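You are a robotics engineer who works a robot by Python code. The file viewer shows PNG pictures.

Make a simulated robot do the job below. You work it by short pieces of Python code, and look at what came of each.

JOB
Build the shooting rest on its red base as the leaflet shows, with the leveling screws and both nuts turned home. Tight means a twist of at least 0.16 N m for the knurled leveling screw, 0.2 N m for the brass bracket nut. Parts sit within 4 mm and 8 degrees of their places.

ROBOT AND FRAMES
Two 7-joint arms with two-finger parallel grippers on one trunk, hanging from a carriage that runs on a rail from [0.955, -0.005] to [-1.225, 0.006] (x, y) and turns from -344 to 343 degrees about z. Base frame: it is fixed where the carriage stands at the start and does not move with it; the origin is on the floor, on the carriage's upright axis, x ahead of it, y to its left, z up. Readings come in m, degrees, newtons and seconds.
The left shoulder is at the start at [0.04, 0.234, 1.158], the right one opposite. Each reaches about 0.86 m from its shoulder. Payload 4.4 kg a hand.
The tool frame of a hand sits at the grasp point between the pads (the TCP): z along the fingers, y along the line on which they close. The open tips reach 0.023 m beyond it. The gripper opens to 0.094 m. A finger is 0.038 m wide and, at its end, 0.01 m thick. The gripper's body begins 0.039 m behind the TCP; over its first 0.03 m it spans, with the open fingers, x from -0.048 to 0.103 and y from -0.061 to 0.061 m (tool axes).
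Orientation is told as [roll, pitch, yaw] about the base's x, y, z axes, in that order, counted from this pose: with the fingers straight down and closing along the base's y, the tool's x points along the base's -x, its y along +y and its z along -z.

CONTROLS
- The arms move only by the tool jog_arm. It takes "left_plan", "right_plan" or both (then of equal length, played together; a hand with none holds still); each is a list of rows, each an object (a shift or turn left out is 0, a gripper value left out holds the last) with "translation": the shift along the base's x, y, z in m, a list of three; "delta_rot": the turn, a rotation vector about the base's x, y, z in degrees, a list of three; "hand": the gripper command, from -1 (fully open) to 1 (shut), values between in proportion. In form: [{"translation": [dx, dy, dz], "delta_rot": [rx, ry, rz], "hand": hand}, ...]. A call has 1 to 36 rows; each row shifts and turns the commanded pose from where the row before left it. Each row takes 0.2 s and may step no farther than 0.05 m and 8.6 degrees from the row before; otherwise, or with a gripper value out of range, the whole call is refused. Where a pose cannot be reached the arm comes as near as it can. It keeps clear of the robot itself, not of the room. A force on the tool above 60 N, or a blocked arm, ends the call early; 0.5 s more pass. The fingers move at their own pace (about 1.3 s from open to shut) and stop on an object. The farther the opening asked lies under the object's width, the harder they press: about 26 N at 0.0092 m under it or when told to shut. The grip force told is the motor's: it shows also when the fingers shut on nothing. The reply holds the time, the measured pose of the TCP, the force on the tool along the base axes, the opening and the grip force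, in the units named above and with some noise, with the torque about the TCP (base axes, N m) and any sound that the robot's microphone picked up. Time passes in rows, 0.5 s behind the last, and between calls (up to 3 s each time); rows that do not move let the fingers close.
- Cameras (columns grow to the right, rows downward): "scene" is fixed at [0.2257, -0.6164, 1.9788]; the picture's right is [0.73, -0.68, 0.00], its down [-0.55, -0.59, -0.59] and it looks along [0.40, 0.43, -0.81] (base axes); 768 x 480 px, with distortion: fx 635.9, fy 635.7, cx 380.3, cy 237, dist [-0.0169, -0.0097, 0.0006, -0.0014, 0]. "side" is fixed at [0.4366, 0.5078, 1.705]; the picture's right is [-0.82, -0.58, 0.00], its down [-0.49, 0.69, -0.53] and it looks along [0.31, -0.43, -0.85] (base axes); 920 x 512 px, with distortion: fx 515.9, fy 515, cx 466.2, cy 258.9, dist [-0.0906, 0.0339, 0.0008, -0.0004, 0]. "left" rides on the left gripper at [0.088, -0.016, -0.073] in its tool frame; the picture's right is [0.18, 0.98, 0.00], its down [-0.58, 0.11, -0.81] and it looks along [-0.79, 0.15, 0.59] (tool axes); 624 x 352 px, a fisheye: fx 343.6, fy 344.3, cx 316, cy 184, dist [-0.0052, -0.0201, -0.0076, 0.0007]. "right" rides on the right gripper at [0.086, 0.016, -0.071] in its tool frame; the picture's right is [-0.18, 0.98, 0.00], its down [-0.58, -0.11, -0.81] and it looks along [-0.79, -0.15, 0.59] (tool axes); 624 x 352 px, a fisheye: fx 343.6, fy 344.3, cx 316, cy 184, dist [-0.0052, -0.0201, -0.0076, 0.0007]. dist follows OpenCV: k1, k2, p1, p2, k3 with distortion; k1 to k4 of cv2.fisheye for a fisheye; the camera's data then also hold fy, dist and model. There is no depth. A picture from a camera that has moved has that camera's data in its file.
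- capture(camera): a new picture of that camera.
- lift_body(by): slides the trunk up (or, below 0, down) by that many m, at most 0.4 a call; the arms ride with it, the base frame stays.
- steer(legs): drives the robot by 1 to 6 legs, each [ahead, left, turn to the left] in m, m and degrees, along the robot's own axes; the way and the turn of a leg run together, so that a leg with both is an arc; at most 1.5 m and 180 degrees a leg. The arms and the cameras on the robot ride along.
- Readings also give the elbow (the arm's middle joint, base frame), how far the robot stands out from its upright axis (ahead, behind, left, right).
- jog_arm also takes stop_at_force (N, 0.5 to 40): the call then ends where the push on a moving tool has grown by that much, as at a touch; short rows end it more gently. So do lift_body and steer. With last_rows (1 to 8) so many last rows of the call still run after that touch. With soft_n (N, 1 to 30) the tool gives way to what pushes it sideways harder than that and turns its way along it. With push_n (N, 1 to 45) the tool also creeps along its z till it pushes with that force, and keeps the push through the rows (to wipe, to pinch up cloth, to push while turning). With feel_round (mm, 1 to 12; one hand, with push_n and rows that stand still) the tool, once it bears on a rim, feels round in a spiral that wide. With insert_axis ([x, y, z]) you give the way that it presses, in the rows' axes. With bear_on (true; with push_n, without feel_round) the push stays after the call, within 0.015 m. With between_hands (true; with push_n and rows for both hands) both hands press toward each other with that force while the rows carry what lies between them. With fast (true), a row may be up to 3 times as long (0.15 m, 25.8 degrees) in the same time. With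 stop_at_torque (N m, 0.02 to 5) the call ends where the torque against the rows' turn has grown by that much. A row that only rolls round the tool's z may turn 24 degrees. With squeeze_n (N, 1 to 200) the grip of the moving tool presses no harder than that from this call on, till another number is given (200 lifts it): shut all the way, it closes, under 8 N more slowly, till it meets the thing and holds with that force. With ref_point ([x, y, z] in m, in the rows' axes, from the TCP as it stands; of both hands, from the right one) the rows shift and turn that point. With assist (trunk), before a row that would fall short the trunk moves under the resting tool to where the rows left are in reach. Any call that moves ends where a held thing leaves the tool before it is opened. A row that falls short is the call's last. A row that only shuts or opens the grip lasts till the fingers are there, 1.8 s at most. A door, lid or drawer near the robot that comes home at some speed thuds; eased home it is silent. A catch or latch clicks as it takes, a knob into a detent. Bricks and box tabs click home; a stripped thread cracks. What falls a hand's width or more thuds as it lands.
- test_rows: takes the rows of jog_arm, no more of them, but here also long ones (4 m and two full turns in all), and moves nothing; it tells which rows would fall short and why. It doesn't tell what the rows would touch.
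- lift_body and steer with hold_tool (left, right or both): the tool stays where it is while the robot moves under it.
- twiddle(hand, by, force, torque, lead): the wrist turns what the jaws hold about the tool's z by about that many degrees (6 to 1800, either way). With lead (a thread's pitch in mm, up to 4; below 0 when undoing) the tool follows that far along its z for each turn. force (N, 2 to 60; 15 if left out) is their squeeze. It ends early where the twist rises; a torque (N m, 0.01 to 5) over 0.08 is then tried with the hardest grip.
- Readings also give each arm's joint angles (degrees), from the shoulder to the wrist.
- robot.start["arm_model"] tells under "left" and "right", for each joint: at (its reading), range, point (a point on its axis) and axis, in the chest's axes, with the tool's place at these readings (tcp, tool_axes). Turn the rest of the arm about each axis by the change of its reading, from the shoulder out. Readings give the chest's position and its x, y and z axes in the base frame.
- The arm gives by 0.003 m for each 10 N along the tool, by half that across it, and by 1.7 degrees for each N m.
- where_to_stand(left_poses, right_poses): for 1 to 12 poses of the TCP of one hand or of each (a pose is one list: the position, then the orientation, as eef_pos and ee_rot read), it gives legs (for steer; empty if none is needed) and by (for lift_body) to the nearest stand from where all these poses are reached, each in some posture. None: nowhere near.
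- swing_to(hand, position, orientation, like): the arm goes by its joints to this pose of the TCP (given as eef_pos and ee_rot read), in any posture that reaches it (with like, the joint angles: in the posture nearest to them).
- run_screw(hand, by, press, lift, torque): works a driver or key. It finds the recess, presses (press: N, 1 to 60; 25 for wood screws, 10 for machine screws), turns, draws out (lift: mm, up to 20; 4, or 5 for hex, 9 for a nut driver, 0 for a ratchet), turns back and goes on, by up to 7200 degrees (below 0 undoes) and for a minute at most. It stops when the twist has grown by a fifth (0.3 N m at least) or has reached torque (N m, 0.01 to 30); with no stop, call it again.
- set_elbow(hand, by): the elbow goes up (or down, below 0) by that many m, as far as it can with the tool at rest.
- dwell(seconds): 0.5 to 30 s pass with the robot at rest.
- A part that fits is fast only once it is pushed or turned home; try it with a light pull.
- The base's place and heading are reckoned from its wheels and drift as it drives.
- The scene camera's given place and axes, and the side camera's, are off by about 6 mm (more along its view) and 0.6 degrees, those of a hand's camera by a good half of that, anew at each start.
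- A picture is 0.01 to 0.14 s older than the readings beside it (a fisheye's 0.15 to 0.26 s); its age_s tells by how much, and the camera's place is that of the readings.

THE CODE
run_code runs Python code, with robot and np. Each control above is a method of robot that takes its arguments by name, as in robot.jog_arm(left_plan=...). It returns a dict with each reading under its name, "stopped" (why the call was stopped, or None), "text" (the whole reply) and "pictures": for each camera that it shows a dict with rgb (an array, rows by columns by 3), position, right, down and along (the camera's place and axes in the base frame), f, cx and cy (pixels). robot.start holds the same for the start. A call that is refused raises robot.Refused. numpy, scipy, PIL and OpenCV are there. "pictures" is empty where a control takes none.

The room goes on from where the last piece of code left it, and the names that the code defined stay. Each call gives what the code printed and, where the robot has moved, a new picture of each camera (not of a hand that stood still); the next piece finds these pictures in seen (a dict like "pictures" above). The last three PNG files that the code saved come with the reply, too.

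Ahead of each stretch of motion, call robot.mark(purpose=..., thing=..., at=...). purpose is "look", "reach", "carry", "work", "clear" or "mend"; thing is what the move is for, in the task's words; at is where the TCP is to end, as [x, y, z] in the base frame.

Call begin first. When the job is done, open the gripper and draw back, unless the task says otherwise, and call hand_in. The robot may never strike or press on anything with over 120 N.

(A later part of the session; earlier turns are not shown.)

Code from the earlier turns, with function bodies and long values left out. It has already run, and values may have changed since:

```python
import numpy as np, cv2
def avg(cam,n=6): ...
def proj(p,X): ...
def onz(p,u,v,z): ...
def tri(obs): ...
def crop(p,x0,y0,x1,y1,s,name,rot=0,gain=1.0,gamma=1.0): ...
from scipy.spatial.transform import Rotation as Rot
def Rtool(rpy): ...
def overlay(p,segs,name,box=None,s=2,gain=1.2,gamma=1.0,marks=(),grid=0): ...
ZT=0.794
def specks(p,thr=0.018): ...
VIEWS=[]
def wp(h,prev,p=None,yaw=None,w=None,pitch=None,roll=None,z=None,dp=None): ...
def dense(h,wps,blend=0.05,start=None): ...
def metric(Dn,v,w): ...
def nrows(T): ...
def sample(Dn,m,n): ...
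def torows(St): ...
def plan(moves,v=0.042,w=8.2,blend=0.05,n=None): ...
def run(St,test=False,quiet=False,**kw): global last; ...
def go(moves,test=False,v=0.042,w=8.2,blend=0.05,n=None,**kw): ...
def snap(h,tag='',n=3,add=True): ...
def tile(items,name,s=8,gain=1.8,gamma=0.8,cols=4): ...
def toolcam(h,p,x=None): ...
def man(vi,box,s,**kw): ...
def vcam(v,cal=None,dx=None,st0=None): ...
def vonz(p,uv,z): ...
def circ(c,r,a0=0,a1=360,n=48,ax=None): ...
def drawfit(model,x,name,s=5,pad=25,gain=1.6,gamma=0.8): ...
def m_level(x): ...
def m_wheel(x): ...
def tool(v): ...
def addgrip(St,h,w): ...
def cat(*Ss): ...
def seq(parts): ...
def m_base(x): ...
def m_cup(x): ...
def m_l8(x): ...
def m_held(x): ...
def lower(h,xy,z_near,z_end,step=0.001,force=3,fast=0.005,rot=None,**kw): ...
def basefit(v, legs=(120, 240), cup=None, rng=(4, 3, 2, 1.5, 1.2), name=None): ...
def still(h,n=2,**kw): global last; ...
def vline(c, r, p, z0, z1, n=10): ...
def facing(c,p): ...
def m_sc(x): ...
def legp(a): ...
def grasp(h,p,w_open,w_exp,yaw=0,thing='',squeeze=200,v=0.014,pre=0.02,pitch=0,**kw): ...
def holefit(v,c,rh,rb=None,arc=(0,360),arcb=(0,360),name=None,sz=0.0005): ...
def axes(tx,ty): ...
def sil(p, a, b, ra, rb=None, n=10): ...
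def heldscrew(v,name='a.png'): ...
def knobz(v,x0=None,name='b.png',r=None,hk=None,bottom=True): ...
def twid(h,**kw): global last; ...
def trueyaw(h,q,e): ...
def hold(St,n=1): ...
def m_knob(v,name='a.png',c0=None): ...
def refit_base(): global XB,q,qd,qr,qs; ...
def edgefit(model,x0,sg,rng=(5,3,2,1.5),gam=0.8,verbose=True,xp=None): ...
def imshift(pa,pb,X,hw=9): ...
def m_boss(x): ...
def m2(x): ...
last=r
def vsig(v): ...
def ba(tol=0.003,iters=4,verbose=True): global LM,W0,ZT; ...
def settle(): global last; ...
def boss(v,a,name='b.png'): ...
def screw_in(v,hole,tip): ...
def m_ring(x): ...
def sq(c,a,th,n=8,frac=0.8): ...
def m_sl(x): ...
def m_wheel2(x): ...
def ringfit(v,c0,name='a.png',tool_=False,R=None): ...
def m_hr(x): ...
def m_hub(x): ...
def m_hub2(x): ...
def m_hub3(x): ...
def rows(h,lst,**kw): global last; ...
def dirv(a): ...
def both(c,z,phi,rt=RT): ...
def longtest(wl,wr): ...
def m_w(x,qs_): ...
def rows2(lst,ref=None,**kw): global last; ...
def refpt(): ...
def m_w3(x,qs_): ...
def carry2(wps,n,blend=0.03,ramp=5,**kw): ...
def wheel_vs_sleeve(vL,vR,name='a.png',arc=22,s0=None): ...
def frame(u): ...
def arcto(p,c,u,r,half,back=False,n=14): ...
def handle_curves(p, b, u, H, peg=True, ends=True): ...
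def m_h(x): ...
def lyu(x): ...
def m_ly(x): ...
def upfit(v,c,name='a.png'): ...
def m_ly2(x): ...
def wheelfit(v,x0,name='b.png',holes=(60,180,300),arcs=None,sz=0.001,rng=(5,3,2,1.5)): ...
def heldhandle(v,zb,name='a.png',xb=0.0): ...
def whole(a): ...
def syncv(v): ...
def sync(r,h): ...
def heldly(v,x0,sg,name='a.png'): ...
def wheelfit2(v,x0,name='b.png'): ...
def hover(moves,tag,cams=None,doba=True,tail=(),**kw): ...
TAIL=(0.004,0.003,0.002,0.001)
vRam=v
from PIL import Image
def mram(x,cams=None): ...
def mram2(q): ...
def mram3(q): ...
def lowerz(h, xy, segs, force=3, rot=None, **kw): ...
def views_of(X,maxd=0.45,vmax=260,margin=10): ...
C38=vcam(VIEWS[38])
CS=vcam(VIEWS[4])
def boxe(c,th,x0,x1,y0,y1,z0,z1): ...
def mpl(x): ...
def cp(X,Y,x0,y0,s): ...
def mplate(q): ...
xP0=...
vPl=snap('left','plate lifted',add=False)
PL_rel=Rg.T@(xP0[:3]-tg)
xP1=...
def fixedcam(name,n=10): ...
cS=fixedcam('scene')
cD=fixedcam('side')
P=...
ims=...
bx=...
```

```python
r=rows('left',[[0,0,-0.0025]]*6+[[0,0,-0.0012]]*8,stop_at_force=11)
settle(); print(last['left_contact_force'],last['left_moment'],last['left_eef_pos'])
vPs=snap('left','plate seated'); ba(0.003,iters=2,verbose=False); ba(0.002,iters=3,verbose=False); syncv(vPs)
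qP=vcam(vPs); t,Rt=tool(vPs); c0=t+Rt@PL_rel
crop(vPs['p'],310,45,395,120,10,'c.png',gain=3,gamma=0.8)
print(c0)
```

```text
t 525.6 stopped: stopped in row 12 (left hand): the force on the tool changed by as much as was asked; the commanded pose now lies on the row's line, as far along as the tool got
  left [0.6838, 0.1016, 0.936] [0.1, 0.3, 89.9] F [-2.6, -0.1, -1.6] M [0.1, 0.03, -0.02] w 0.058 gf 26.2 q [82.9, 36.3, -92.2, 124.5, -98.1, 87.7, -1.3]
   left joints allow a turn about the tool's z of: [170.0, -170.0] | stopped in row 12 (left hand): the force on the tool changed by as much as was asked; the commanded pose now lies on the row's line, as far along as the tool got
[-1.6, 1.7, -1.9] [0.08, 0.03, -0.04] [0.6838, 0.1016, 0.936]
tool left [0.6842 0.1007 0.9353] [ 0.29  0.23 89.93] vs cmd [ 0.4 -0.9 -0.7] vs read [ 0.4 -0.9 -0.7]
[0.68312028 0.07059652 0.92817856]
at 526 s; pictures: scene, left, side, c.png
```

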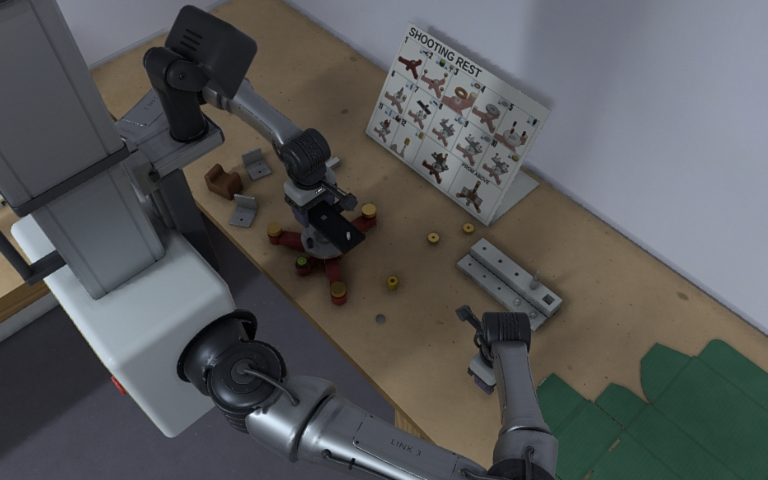

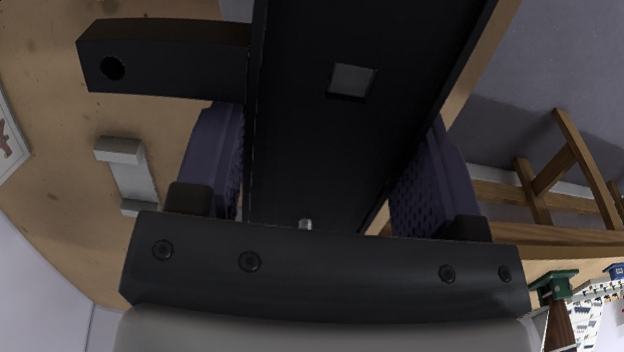

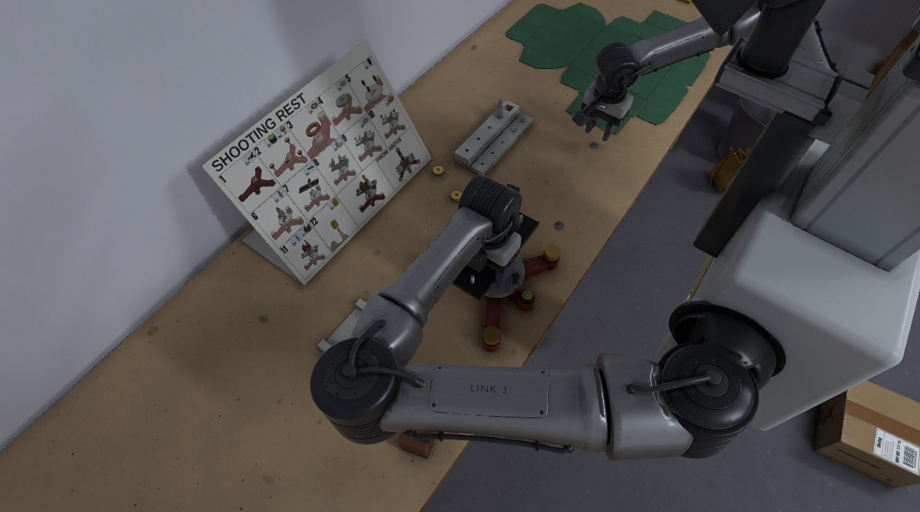

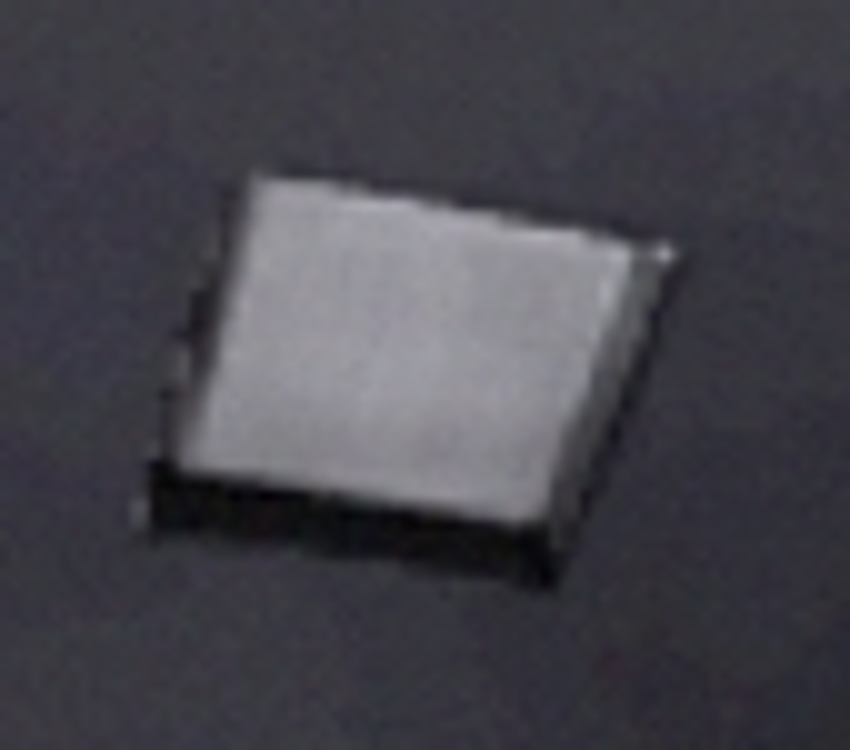

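```python
def occl(o,P,boxes,eps=2e-4):
    # True where the segment from o to P passes through a box (object frame)
    hit=np.zeros(len(P),bool); d=P-o
    for lo,hi in boxes:
        lo=np.array(lo)+eps; hi=np.array(hi)-eps
        with np.errstate(divide='ignore',invalid='ignore'):
            t0=(lo-o)/d; t1=(hi-o)/d
        tn=np.minimum(t0,t1).max(1); tf=np.maximum(t0,t1).min(1)
        hit|=(tn<tf)&(tn<1)&(tf>0)
    return hit
def br_geom(g):
    # origin: hole centre on the underside; +x from wall to foot end
    hw,xo,xi,tw,tf,H,rh=g
    prof=[(xo,0),(xo,tf),(-xi,tf),(-xi,H),(-xi-tw,H),(-xi-tw,0)]
    E=[]
    for s in (-1,1):
        for k in range(6):
            a,b=prof[k],prof[(k+1)%6]; E.append(([a[0],s*hw,a[1]],[b[0],s*hw,b[1]]))
    for a in prof: E.append(([a[0],-hw,a[1]],[a[0],hw,a[1]]))
    return E,[([-xi-tw,-hw,0],[xo,hw,tf]),([-xi-tw,-hw,0],[-xi,hw,H])]
BG=np.array([0.024,0.017,0.036,0.004,0.004,0.044,0.0033])
def pose6(x): return np.array(x[:3]),axes(x[3],x[4])@Rot.from_rotvec([0,0,x[5]]).as_matrix()
def br_vis(cams,x,g,mask=None,minlen=0.012):
    c,R=pose6(x); E,B=br_geom(g); out=[]
    for q in cams:
        o=R.T@(q['position']-c)
        for k,(a,b) in enumerate(E):
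            a=np.array(a);b=np.array(b)
            if np.linalg.norm(b-a)<minlen: continue
            s=np.linspace(0.1,0.9,14); P=a+(b-a)*s[:,None]; ok=~occl(o,P,B)
            uv=proj(q,P@R.T+c); ok&=(uv[:,0]>3)&(uv[:,1]>3)&(uv[:,0]<q['rgb'].shape[1]-4)&(uv[:,1]<q['rgb'].shape[0]-4)
            if mask is not None: ok&=mask(q,P@R.T+c)
            if ok.sum()>=4: out.append((q,k,s[ok]))
        hp=np.array([[0,0,g[4]+0.0003]])
        if not occl(o,hp,B)[0] and (mask is None or mask(q,hp@R.T+c)[0]): out.append((q,-1,None))
    return out
def br_curves(vis,x,g):
    c,R=pose6(x); E,B=br_geom(g); o=[]
    for q,k,s in vis:
        if k<0: o.append((q,circ([0,0,g[4]],g[6],n=24)@R.T+c))
        else: a,b=np.array(E[k][0]),np.array(E[k][1]); o.append((q,(a+(b-a)*s[:,None])@R.T+c))
    return o
def handmask(h,v):
    t,Rt=tool(v); w=v['rd']['w']/2
    B=[([-0.02,w-0.001,-0.04],[0.02,w+0.016,0.024]),([-0.02,-w-0.016,-0.04],[0.02,-w+0.001,0.024]),([-0.048,-0.064,-0.08],[0.026,0.064,-0.038])]
    return lambda q,P: ~occl(Rt.T@(q['position']-t),(P-t)@Rt,B,eps=0)
x1=[0.7143,0.3695,ZT,0,0,np.radians(256)]; x2=[0.5942,0.2791,ZT,0,0,np.radians(213)]
vis1=[];vis2=[]
for i in (38,45,16,36): vis1+=br_vis([vcam(VIEWS[i])],x1,BG,handmask(VIEWS[i]['cam'],VIEWS[i]))
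for i in (16,17,30,20): vis2+=br_vis([vcam(VIEWS[i])],x2,BG,handmask(VIEWS[i]['cam'],VIEWS[i]))
vis1+=br_vis([CS],x1,BG); vis2+=br_vis([CS],x2,BG)
def mb(x): return br_curves(vis1,[x[0],x[1],ZT,0,0,x[2]],x[6:])+br_curves(vis2,[x[3],x[4],ZT,0,0,x[5]],x[6:])
xb=edgefit(mb,np.r_[x1[0],x1[1],x1[5],x2[0],x2[1],x2[5],BG],[.003,.003,.05,.003,.003,.05,.001,.002,.002,.001,.001,.002,.0005],rng=(3,2,1.5,1.2))
print(np.degrees(xb[[2,5]]))
drawfit(lambda x: br_curves(vis1,[x[0],x[1],ZT,0,0,x[2]],x[6:]),xb,'a.png',s=3.4,pad=10)
drawfit(lambda x: br_curves(vis2,[x[3],x[4],ZT,0,0,x[5]],x[6:]),xb,'b.png',s=3,pad=10)
```

```text
fit [0.7143 0.37   4.4678 0.5942 0.2793 3.7203 0.025  0.0171 0.0361 0.0048 0.0046 0.0436 0.0033] +- [0.07 0.1  2.58 0.09 0.08 1.42 0.04 0.1  0.1  0.06 0.04 0.25 0.07] medres 0.20 n 1159
[255.98801831 213.15614774]
at 526 s; pictures: a.png, b.png
```

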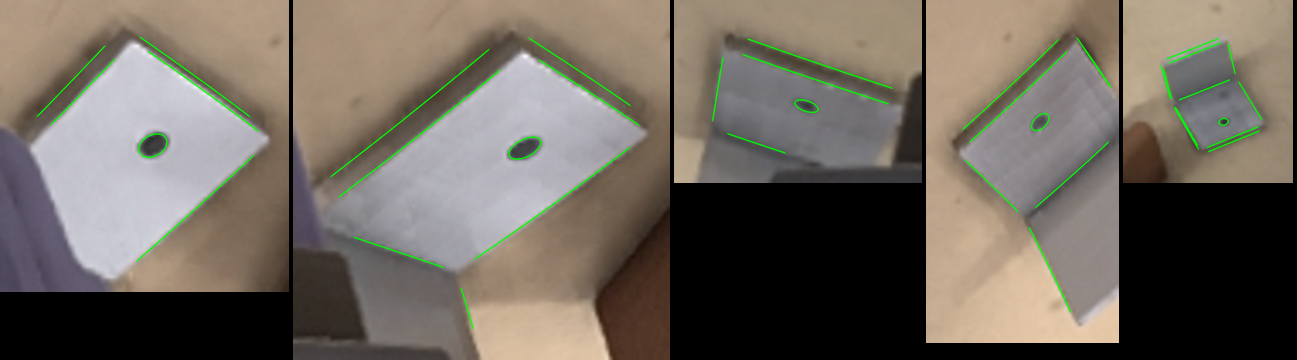

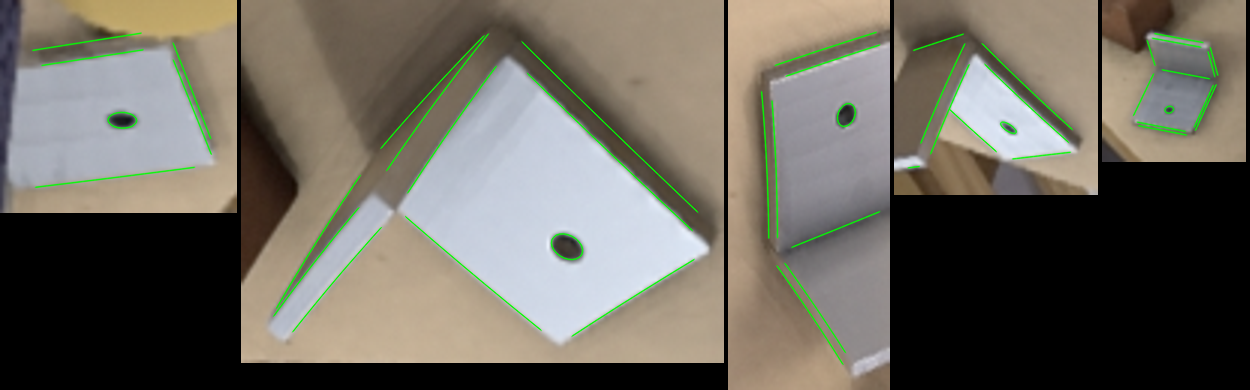

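```python
BG=np.array([0.025,0.017,0.036,0.005,0.0047,0.044,0.0033])
BR1=np.array([xb[0],xb[1],ZT,0,0,xb[2]]); BR2=np.array([xb[3],xb[4],ZT,0,0,xb[5]])
tile([(VIEWS[38]['p'],524,105,100,125),(VIEWS[45]['p'],524,170,100,125),(vPl['p'],524,145,100,125)],'t.png',s=5,cols=3,gain=2.2)
tile([(VIEWS[16]['p'],180,190,120,90),(VIEWS[17]['p'],0,130,120,90),(VIEWS[4]['p'],190,140,120,90),(VIEWS[31]['p'],50,200,120,90)],'t2.png',s=6,cols=2,gain=2.2)
```

```text
at 526 s; pictures: t.png, t2.png
```

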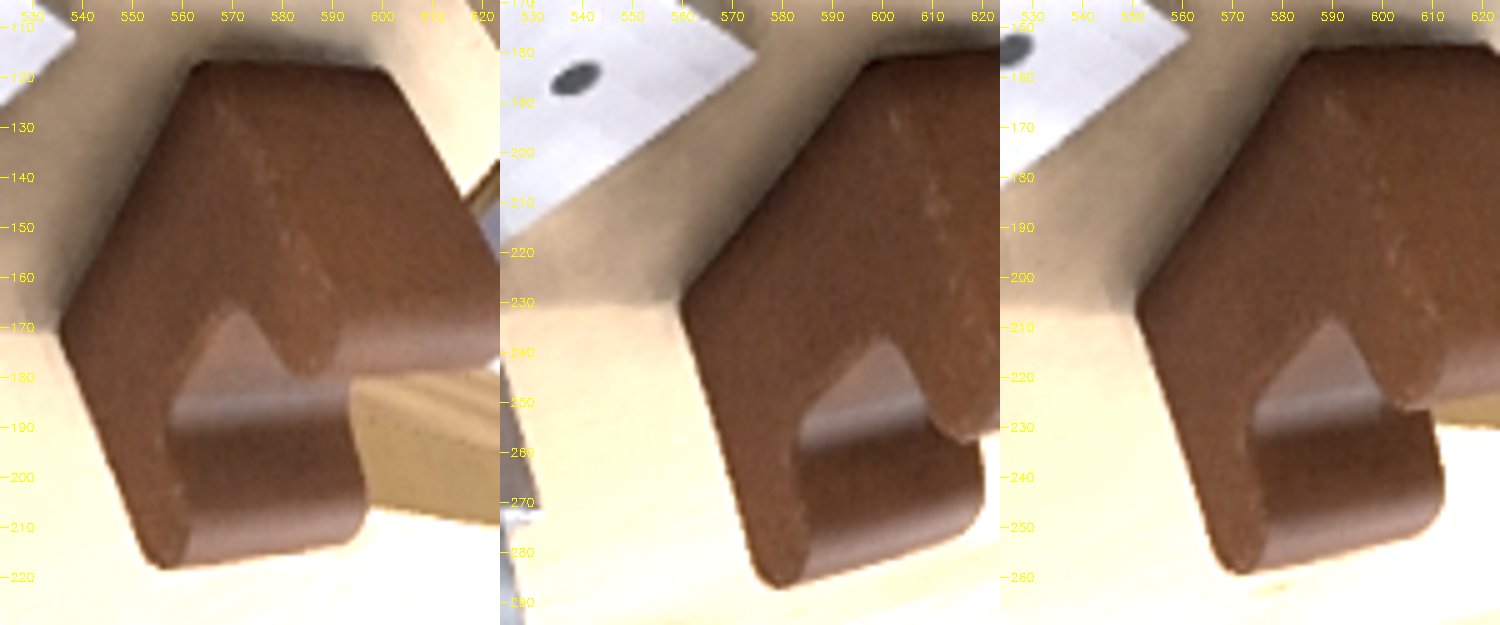

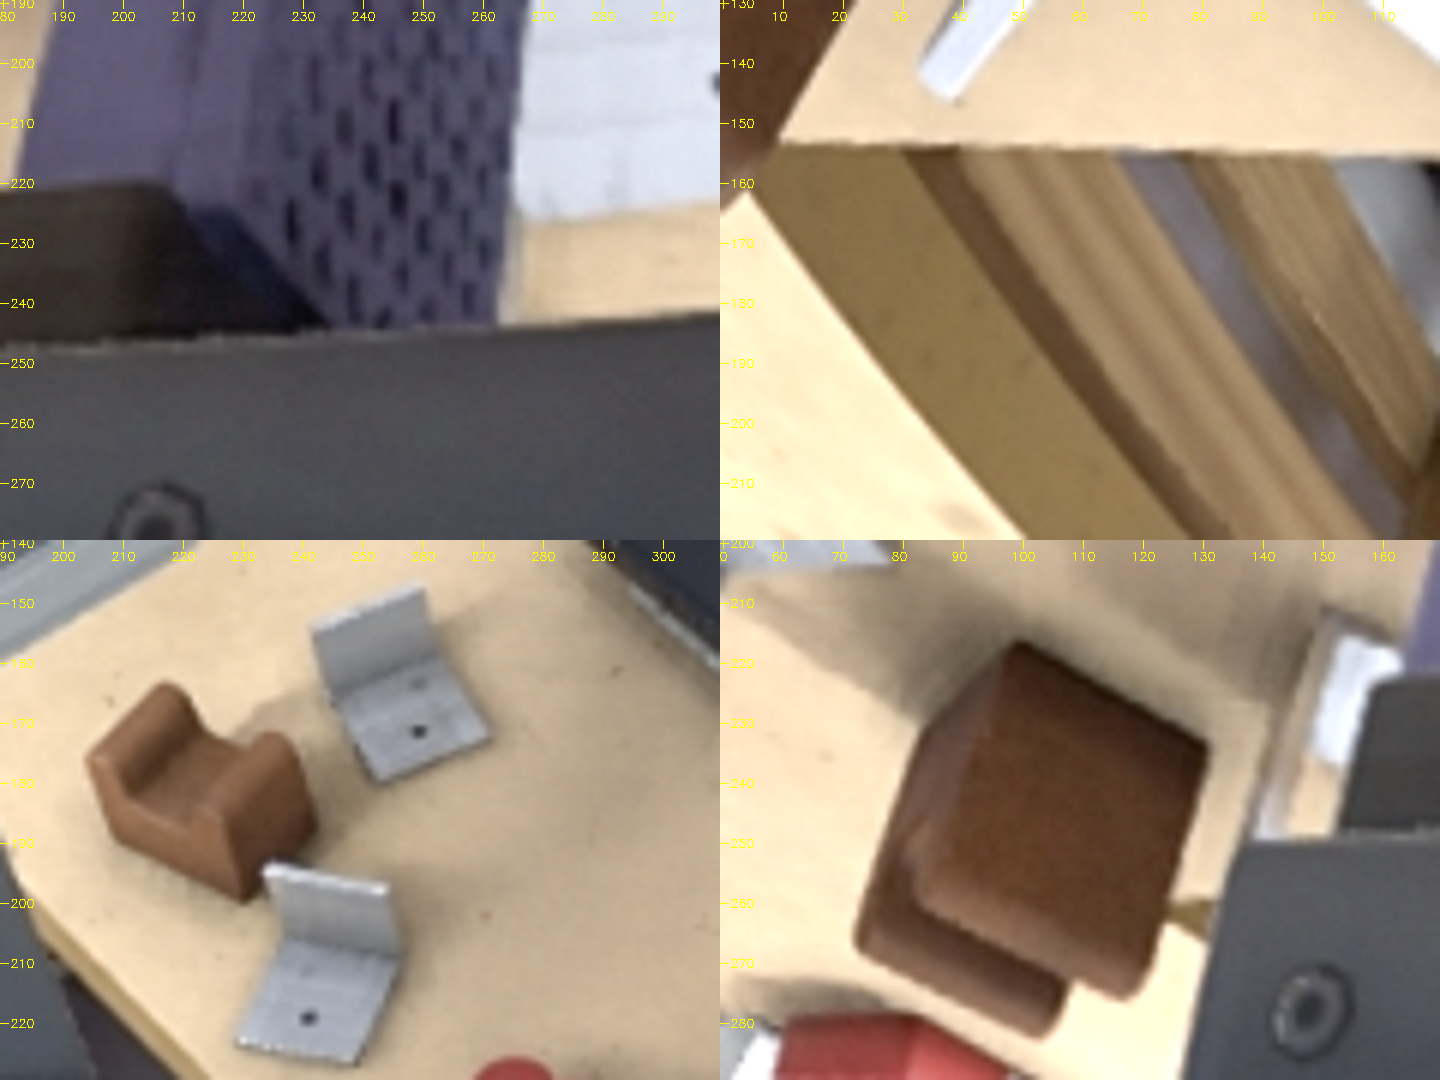

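```python
C31=vcam(VIEWS[31]); C45=vcam(VIEWS[45])
for nm,q_,uv in [('38 +x+y',C38,(535,170)),('38 +x-y',C38,(562.5,116.5)),('38 -x-y',C38,(601,118.5)),('31 +x-y',C31,(99,216)),('31 -x-y',C31,(131,233.5)),('S -x-y',CS,(230,200)),('S -x+y',CS,(208.5,190)),('S +x-y',CS,(242.5,187))]:
    print(nm,onz(q_,*uv,ZT).round(4))
print(tri([(C38,556,217),(C31,73,266),(CS,217,164.5)]))
print(tri([(C38,586,178),(C31,84,258),(CS,235.5,173)]))
print(tri([(C38,594,212),(C31,104,280),(CS,206,176)]))
```

```text
38 +x+y [0.6336 0.4243 0.7992]
38 +x-y [0.6538 0.359  0.7992]
38 -x-y [0.6068 0.3455 0.7992]
31 +x-y [0.6539 0.3615 0.7992]
31 -x-y [0.6103 0.3479 0.7992]
S -x-y [0.6106 0.3482 0.7992]
S -x+y [0.591  0.4104 0.7992]
S +x-y [0.6564 0.3608 0.7992]
(array([0.63571516, 0.41955739, 0.85126386]), [array([-0.1, -1.5]), array([0.5, 0.4]), array([-0.1, -0.6])])
(array([0.65160537, 0.36647914, 0.85193499]), [array([ 0.2, -2. ]), array([0.5, 0. ]), array([-0.3, -0.7])])
(array([0.59415379, 0.40359514, 0.85283608]), [array([-0.7, -2. ]), array([-0.5,  1.6]), array([-0. ,  0.2])])
at 526 s; pictures: none, as the robot has not moved
```

```python
robot.mark(purpose='clear',thing='top plate',at=[0.684,0.1007,0.99])
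r=run(seq([('grip','left',0.072)])); settle()
vPr=snap('left','plate released'); ba(0.003,iters=2,verbose=False); ba(0.002,iters=3,verbose=False); syncv(vPr)
for v_ in (vPs,vPr):
    qP=vcam(v_); t,Rt=tool(v_); c0=t+Rt@PL_rel
    def m(x):
        o=mplate(qP)(x[:10]); o=[o[2],o[3]]+o[4:]
        o+=[(qP,s) for s in sq([x[10],x[11],x[12]],0.006,x[13],n=10)[:3]]
        return o
    x=edgefit(m,np.r_[c0,0,0,0,xP0[6:],c0[0],c0[1],c0[2]-0.002,0],[.002,.002,.002,.01,.01,.02,.0001,.0001,.0001,.0001,.001,.001,.002,.02],rng=(3,2,1.5))
drawfit(m,x,'fit.png',s=3,gain=2.4,gamma=0.7)
tile([(vPs['p'],315,50,75,65),(vPr['p'],315,50,75,65)],'t.png',s=9,cols=2,gain=3)
```

```text
t 527.0 stopped: None
  left [0.6842, 0.1011, 0.9346] [-0.2, 0.0, 89.9] F [1.0, 0.8, -0.4] M [0.0, 0.03, -0.01] w 0.0718 gf 0.2 q [83.1, 36.1, -92.3, 124.4, -98.4, 87.9, -1.1]
   left joints allow a turn about the tool's z of: [170.0, -170.0]
   err left [-0.   0.4 -0.7]
tool left [0.6853 0.1001 0.9353] [-0.09 -0.15 89.99] vs cmd [ 1.  -0.5  0. ] vs read [ 1.2 -1.1  0.8]
fit [ 0.6832  0.0704  0.928  -0.0157  0.0046  0.0052  0.0287  0.0065  0.0713  0.0039  0.6819  0.073   0.9223 -0.0026] +- [0.1  0.14 0.17 3.3  2.99 2.11 0.09 0.07 0.1  0.09 0.15 0.43 0.56 9.91] medres 0.17 n 170
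fit [0.6835 0.0707 0.9269 0.015  0.0048 0.0086 0.0287 0.0065 0.0713 0.0038 0.6836 0.0699 0.9258 0.0065] +- [ 0.11  0.17  0.19  4.9   3.32  2.24  0.1   0.09  0.1   0.1   0.39  0.78  1.02 13.87] medres 0.25 n 135
at 528 s; pictures: scene, left, side, fit.png, t.png
```

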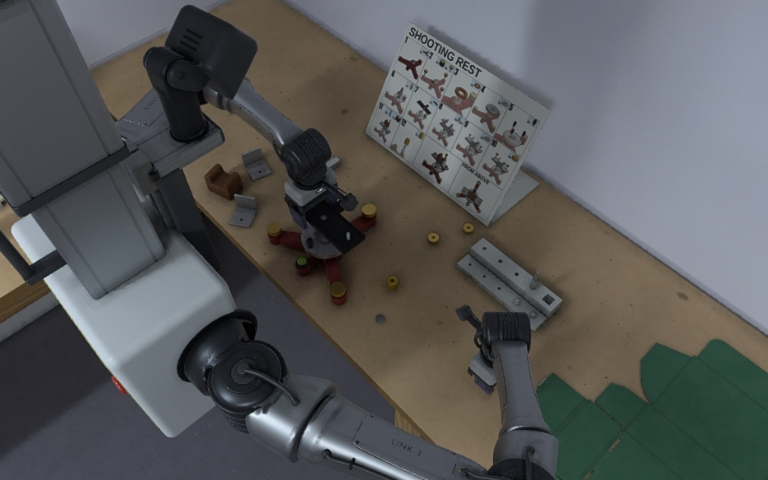

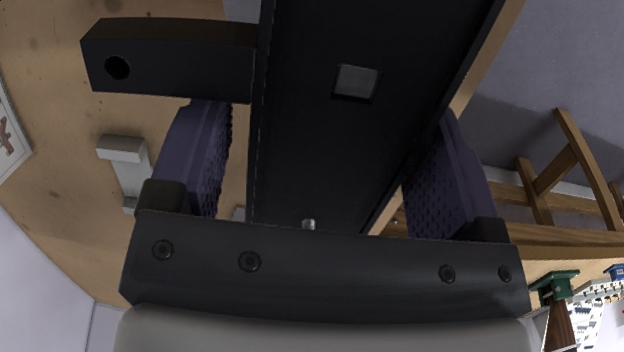

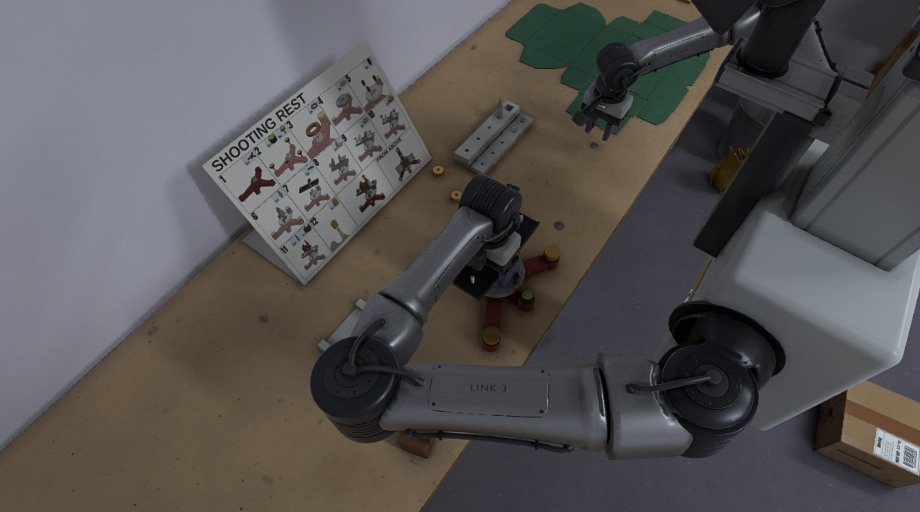

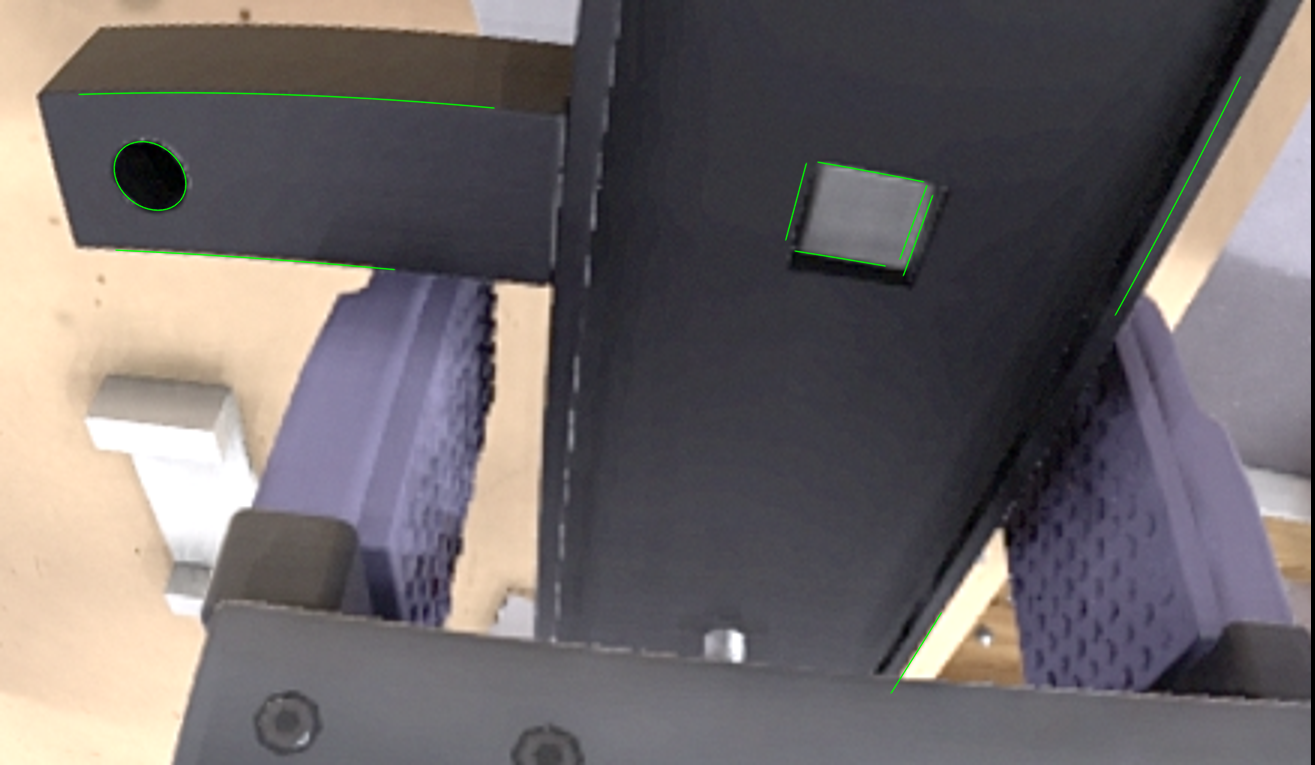

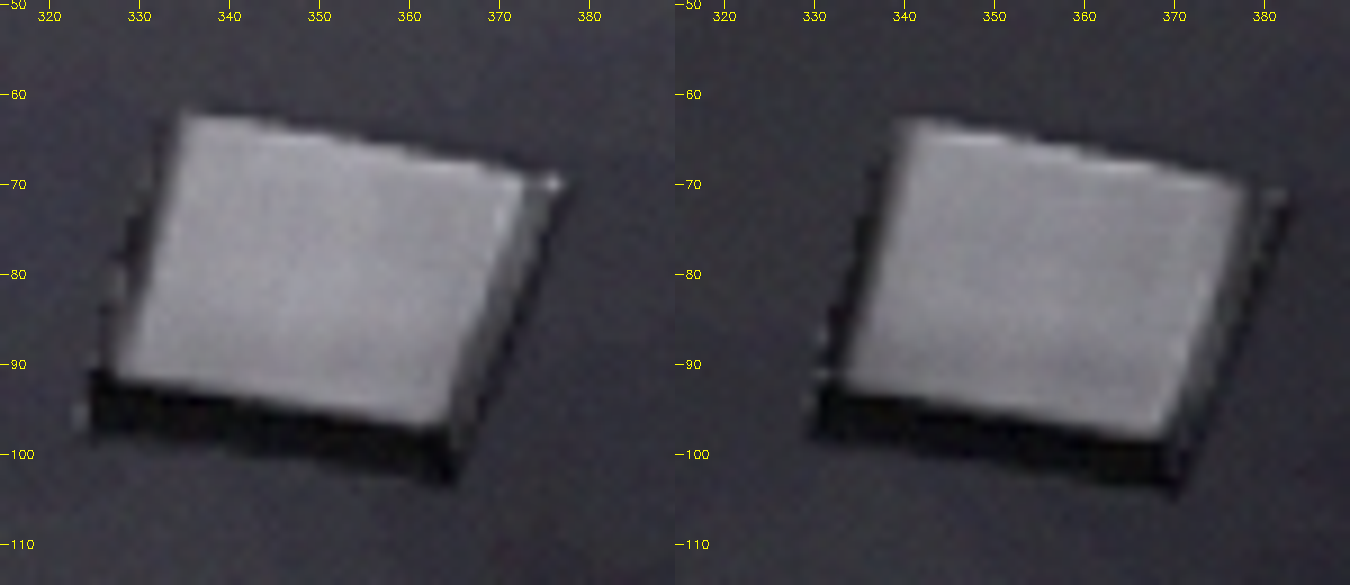

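```python
q=vcam(vRam)
for (X,Y),Pc in (((455,422),P[0] if False else None),):
    pass
for (X,Y),(X2,Y2) in (((455,422),(452,578)),((607,457),(607,618))):
    top=onz(q,*cp(X2,Y2,240,0,6.5),0.9044); zs=np.linspace(0.875,0.895,81)
    e=[np.linalg.norm(proj(q,[top[0],top[1],z])-cp(X,Y,240,0,6.5)) for z in zs]; print('tenon height',0.9044-zs[np.argmin(e)],min(e))
def wallpt(B): return B[:2]-0.0385*np.array([np.cos(B[5]),np.sin(B[5])])
g2=wallpt(BR2); yaw2=np.degrees(BR2[5])-90; print(g2,yaw2)
St=seq([({'left':[dict(z=0.992),dict(p=[0.66,0.21,0.992],w=0.024),dict(p=[g2[0],g2[1],0.90],yaw=yaw2,roll=0,pitch=0),dict(z=0.872)]},dict(blend=0.03)),({'left':[dict(z=0.837)]},dict(v=0.014)),('grip','left',0.0)])
run(St,test=True)
St2=seq([({'left':[dict(z=0.992),dict(p=[0.66,0.21,0.992],w=0.024),dict(p=[g2[0],g2[1],0.90],yaw=yaw2,roll=0,pitch=0),dict(z=0.837),dict(z=0.90),dict(p=[0.66,0.21,1.02],yaw=50),dict(p=[0.6835,0.11,1.02],yaw=0),dict(z=0.965)]},dict(blend=0.02,v=0.048))])
run(St2,test=True)
```

```text
tenon height 0.018649999999999944 0.34616178325941654
tenon height 0.01915 1.246068442114666
[0.62642065 0.30038958] 123.15614774231688
16 rows every row is in reach
27 rows every row is in reach
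at 528 s; pictures: scene, side
```

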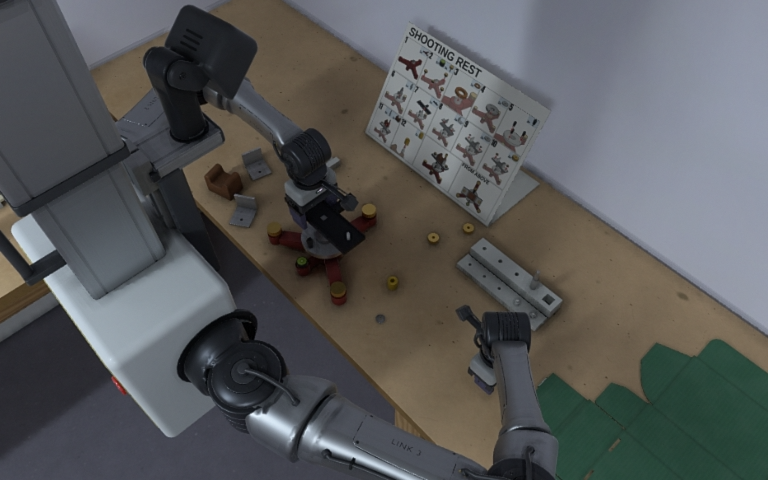

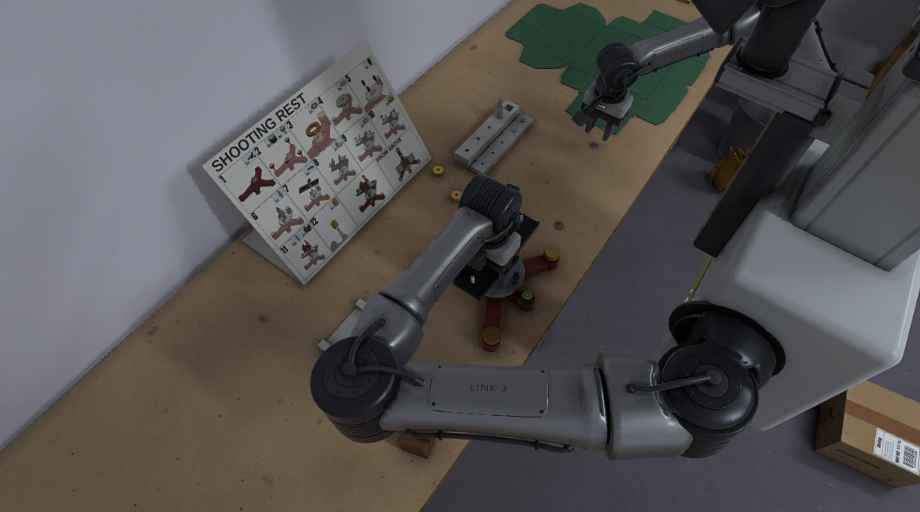

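```python
robot.mark(purpose='reach',thing='bracket',at=[float(g2[0]),float(g2[1]),0.837])
r=run(St); settle()
vB2=snap('left','br2 grip'); ba(0.003,iters=2,verbose=False); ba(0.002,iters=3,verbose=False); syncv(vB2)
def brfit(v,x0,sg=(.002,.002,.001,.01,.01,.03),name=None,rng=(5,3,2,1.5)):
    q=vcam(v); vis=br_vis([q],x0,BG,handmask(v['cam'],v))
    m=lambda x: br_curves(vis,x,BG)
    x=edgefit(m,x0,list(sg),rng=rng)
    if name: drawfit(m,x,name,s=4,pad=15)
    return x
xB2=brfit(vB2,BR2,name='fit.png')
```

```text
t 531.5 stopped: None
  left [0.6258, 0.302, 0.8373] [0.0, 0.4, 123.3] F [-0.5, 0.7, 0.9] M [-0.02, -0.02, 0.01] w 0.0044 gf 25.5 q [69.0, 70.7, -97.6, 132.3, -114.3, 74.5, 9.0]
   left joints allow a turn about the tool's z of: [180.0, -160.0]
   err left [-0.6  1.6  0.3]
tool left [0.6269 0.3016 0.8365] [  0.01   0.33 123.19] vs cmd [ 0.5  1.2 -0.5] vs read [ 1.1 -0.4 -0.7]
fit [0.5945 0.2797 0.7985 0.0005 0.0021 3.7202] +- [0.19 0.11 0.22 3.68 4.28 2.16] medres 0.15 n 98
at 532 s; pictures: scene, left, side, fit.png
```

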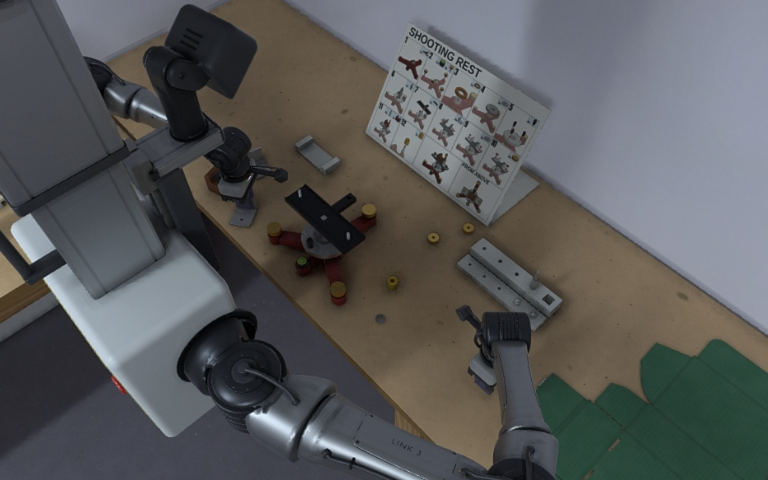

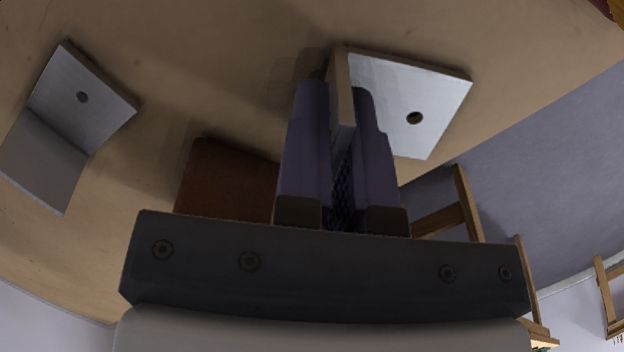

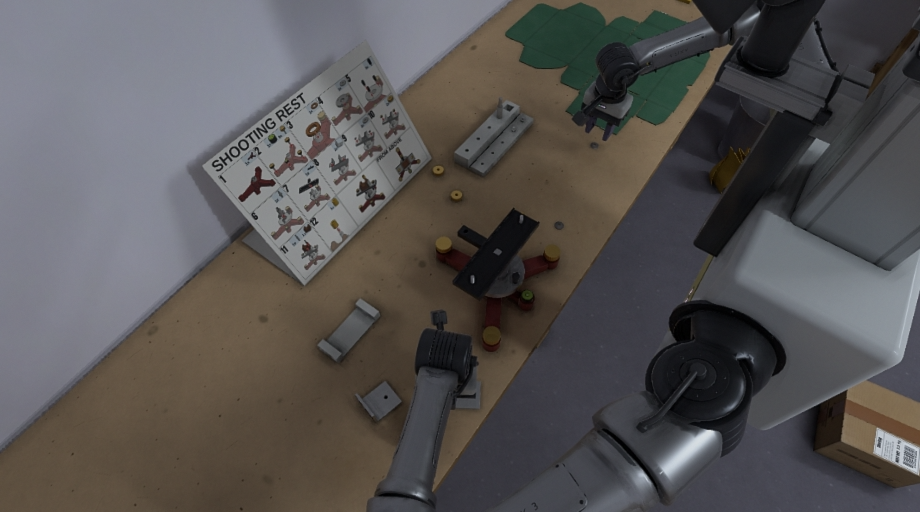

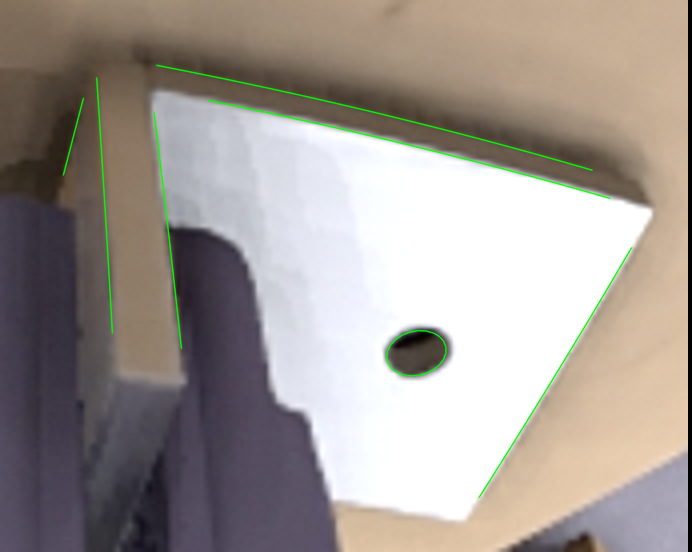

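```python
def inhand(v,x):
    t,Rt=tool(v); c,R=pose6(x); return Rt.T@(c-t),Rt.T@R
def outhand(v,rel,yaw_hint):
    t,Rt=tool(v); R=Rt@rel[1]; th=np.arctan2(R[1,0],R[0,0]); th+=2*np.pi*np.round((yaw_hint-th)/2/np.pi)
    A=R@Rot.from_rotvec([0,0,-th]).as_matrix(); rv=Rot.from_matrix(A).as_rotvec()
    return np.r_[t+Rt@rel[0],rv[0],rv[1],th]
B2rel=inhand(vB2,xB2); print(B2rel[0])
PLT=np.array([0.683,0.0703,0.928,0,0,0.003])
def studp(P,s): c,R=pose6(P); return c+R@[0,s*0.078,0]
tgt=studp(PLT,1)-Rtool([0,0,0.2])@B2rel[0]; print(tgt)
robot.mark(purpose='carry',thing='bracket',at=[float(c) for c in tgt])
mv={'left':[dict(z=0.90),dict(p=[0.66,0.21,1.02],yaw=55),dict(p=[tgt[0],tgt[1],1.022],yaw=0.2,roll=0,pitch=0),dict(z=1.005)]}
vB2h=hover(mv,'br2 over',tail=TAIL,blend=0.03,v=0.036)
crop(vB2h['p'],0,0,624,260,2.3,'c.png',gain=2.0,gamma=0.75)
```

```text
[0.00030908 0.03913846 0.03792006]
[0.6832117  0.1091625  0.96592006]
t 536.8 stopped: None
  left [0.6821, 0.1102, 0.995] [-0.1, 0.1, 0.3] F [0.1, -0.4, -0.7] M [-0.01, -0.01, -0.04] w 0.0041 gf 25.8 q [88.2, 37.8, -87.0, 126.2, -89.9, 92.2, -90.8]
   left joints allow a turn about the tool's z of: [80.0, -260.0]
   err left [-1.1  1.   0. ]
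view 52 [ 0.2 -0.5  0.4] tool left [0.6807 0.1104 0.9958] [-0.13 -0.    0.43] vs cmd [-2.5  1.3  0.8] vs read [-1.4  0.3  0.5]
at 537 s; pictures: scene, left, side, c.png
```

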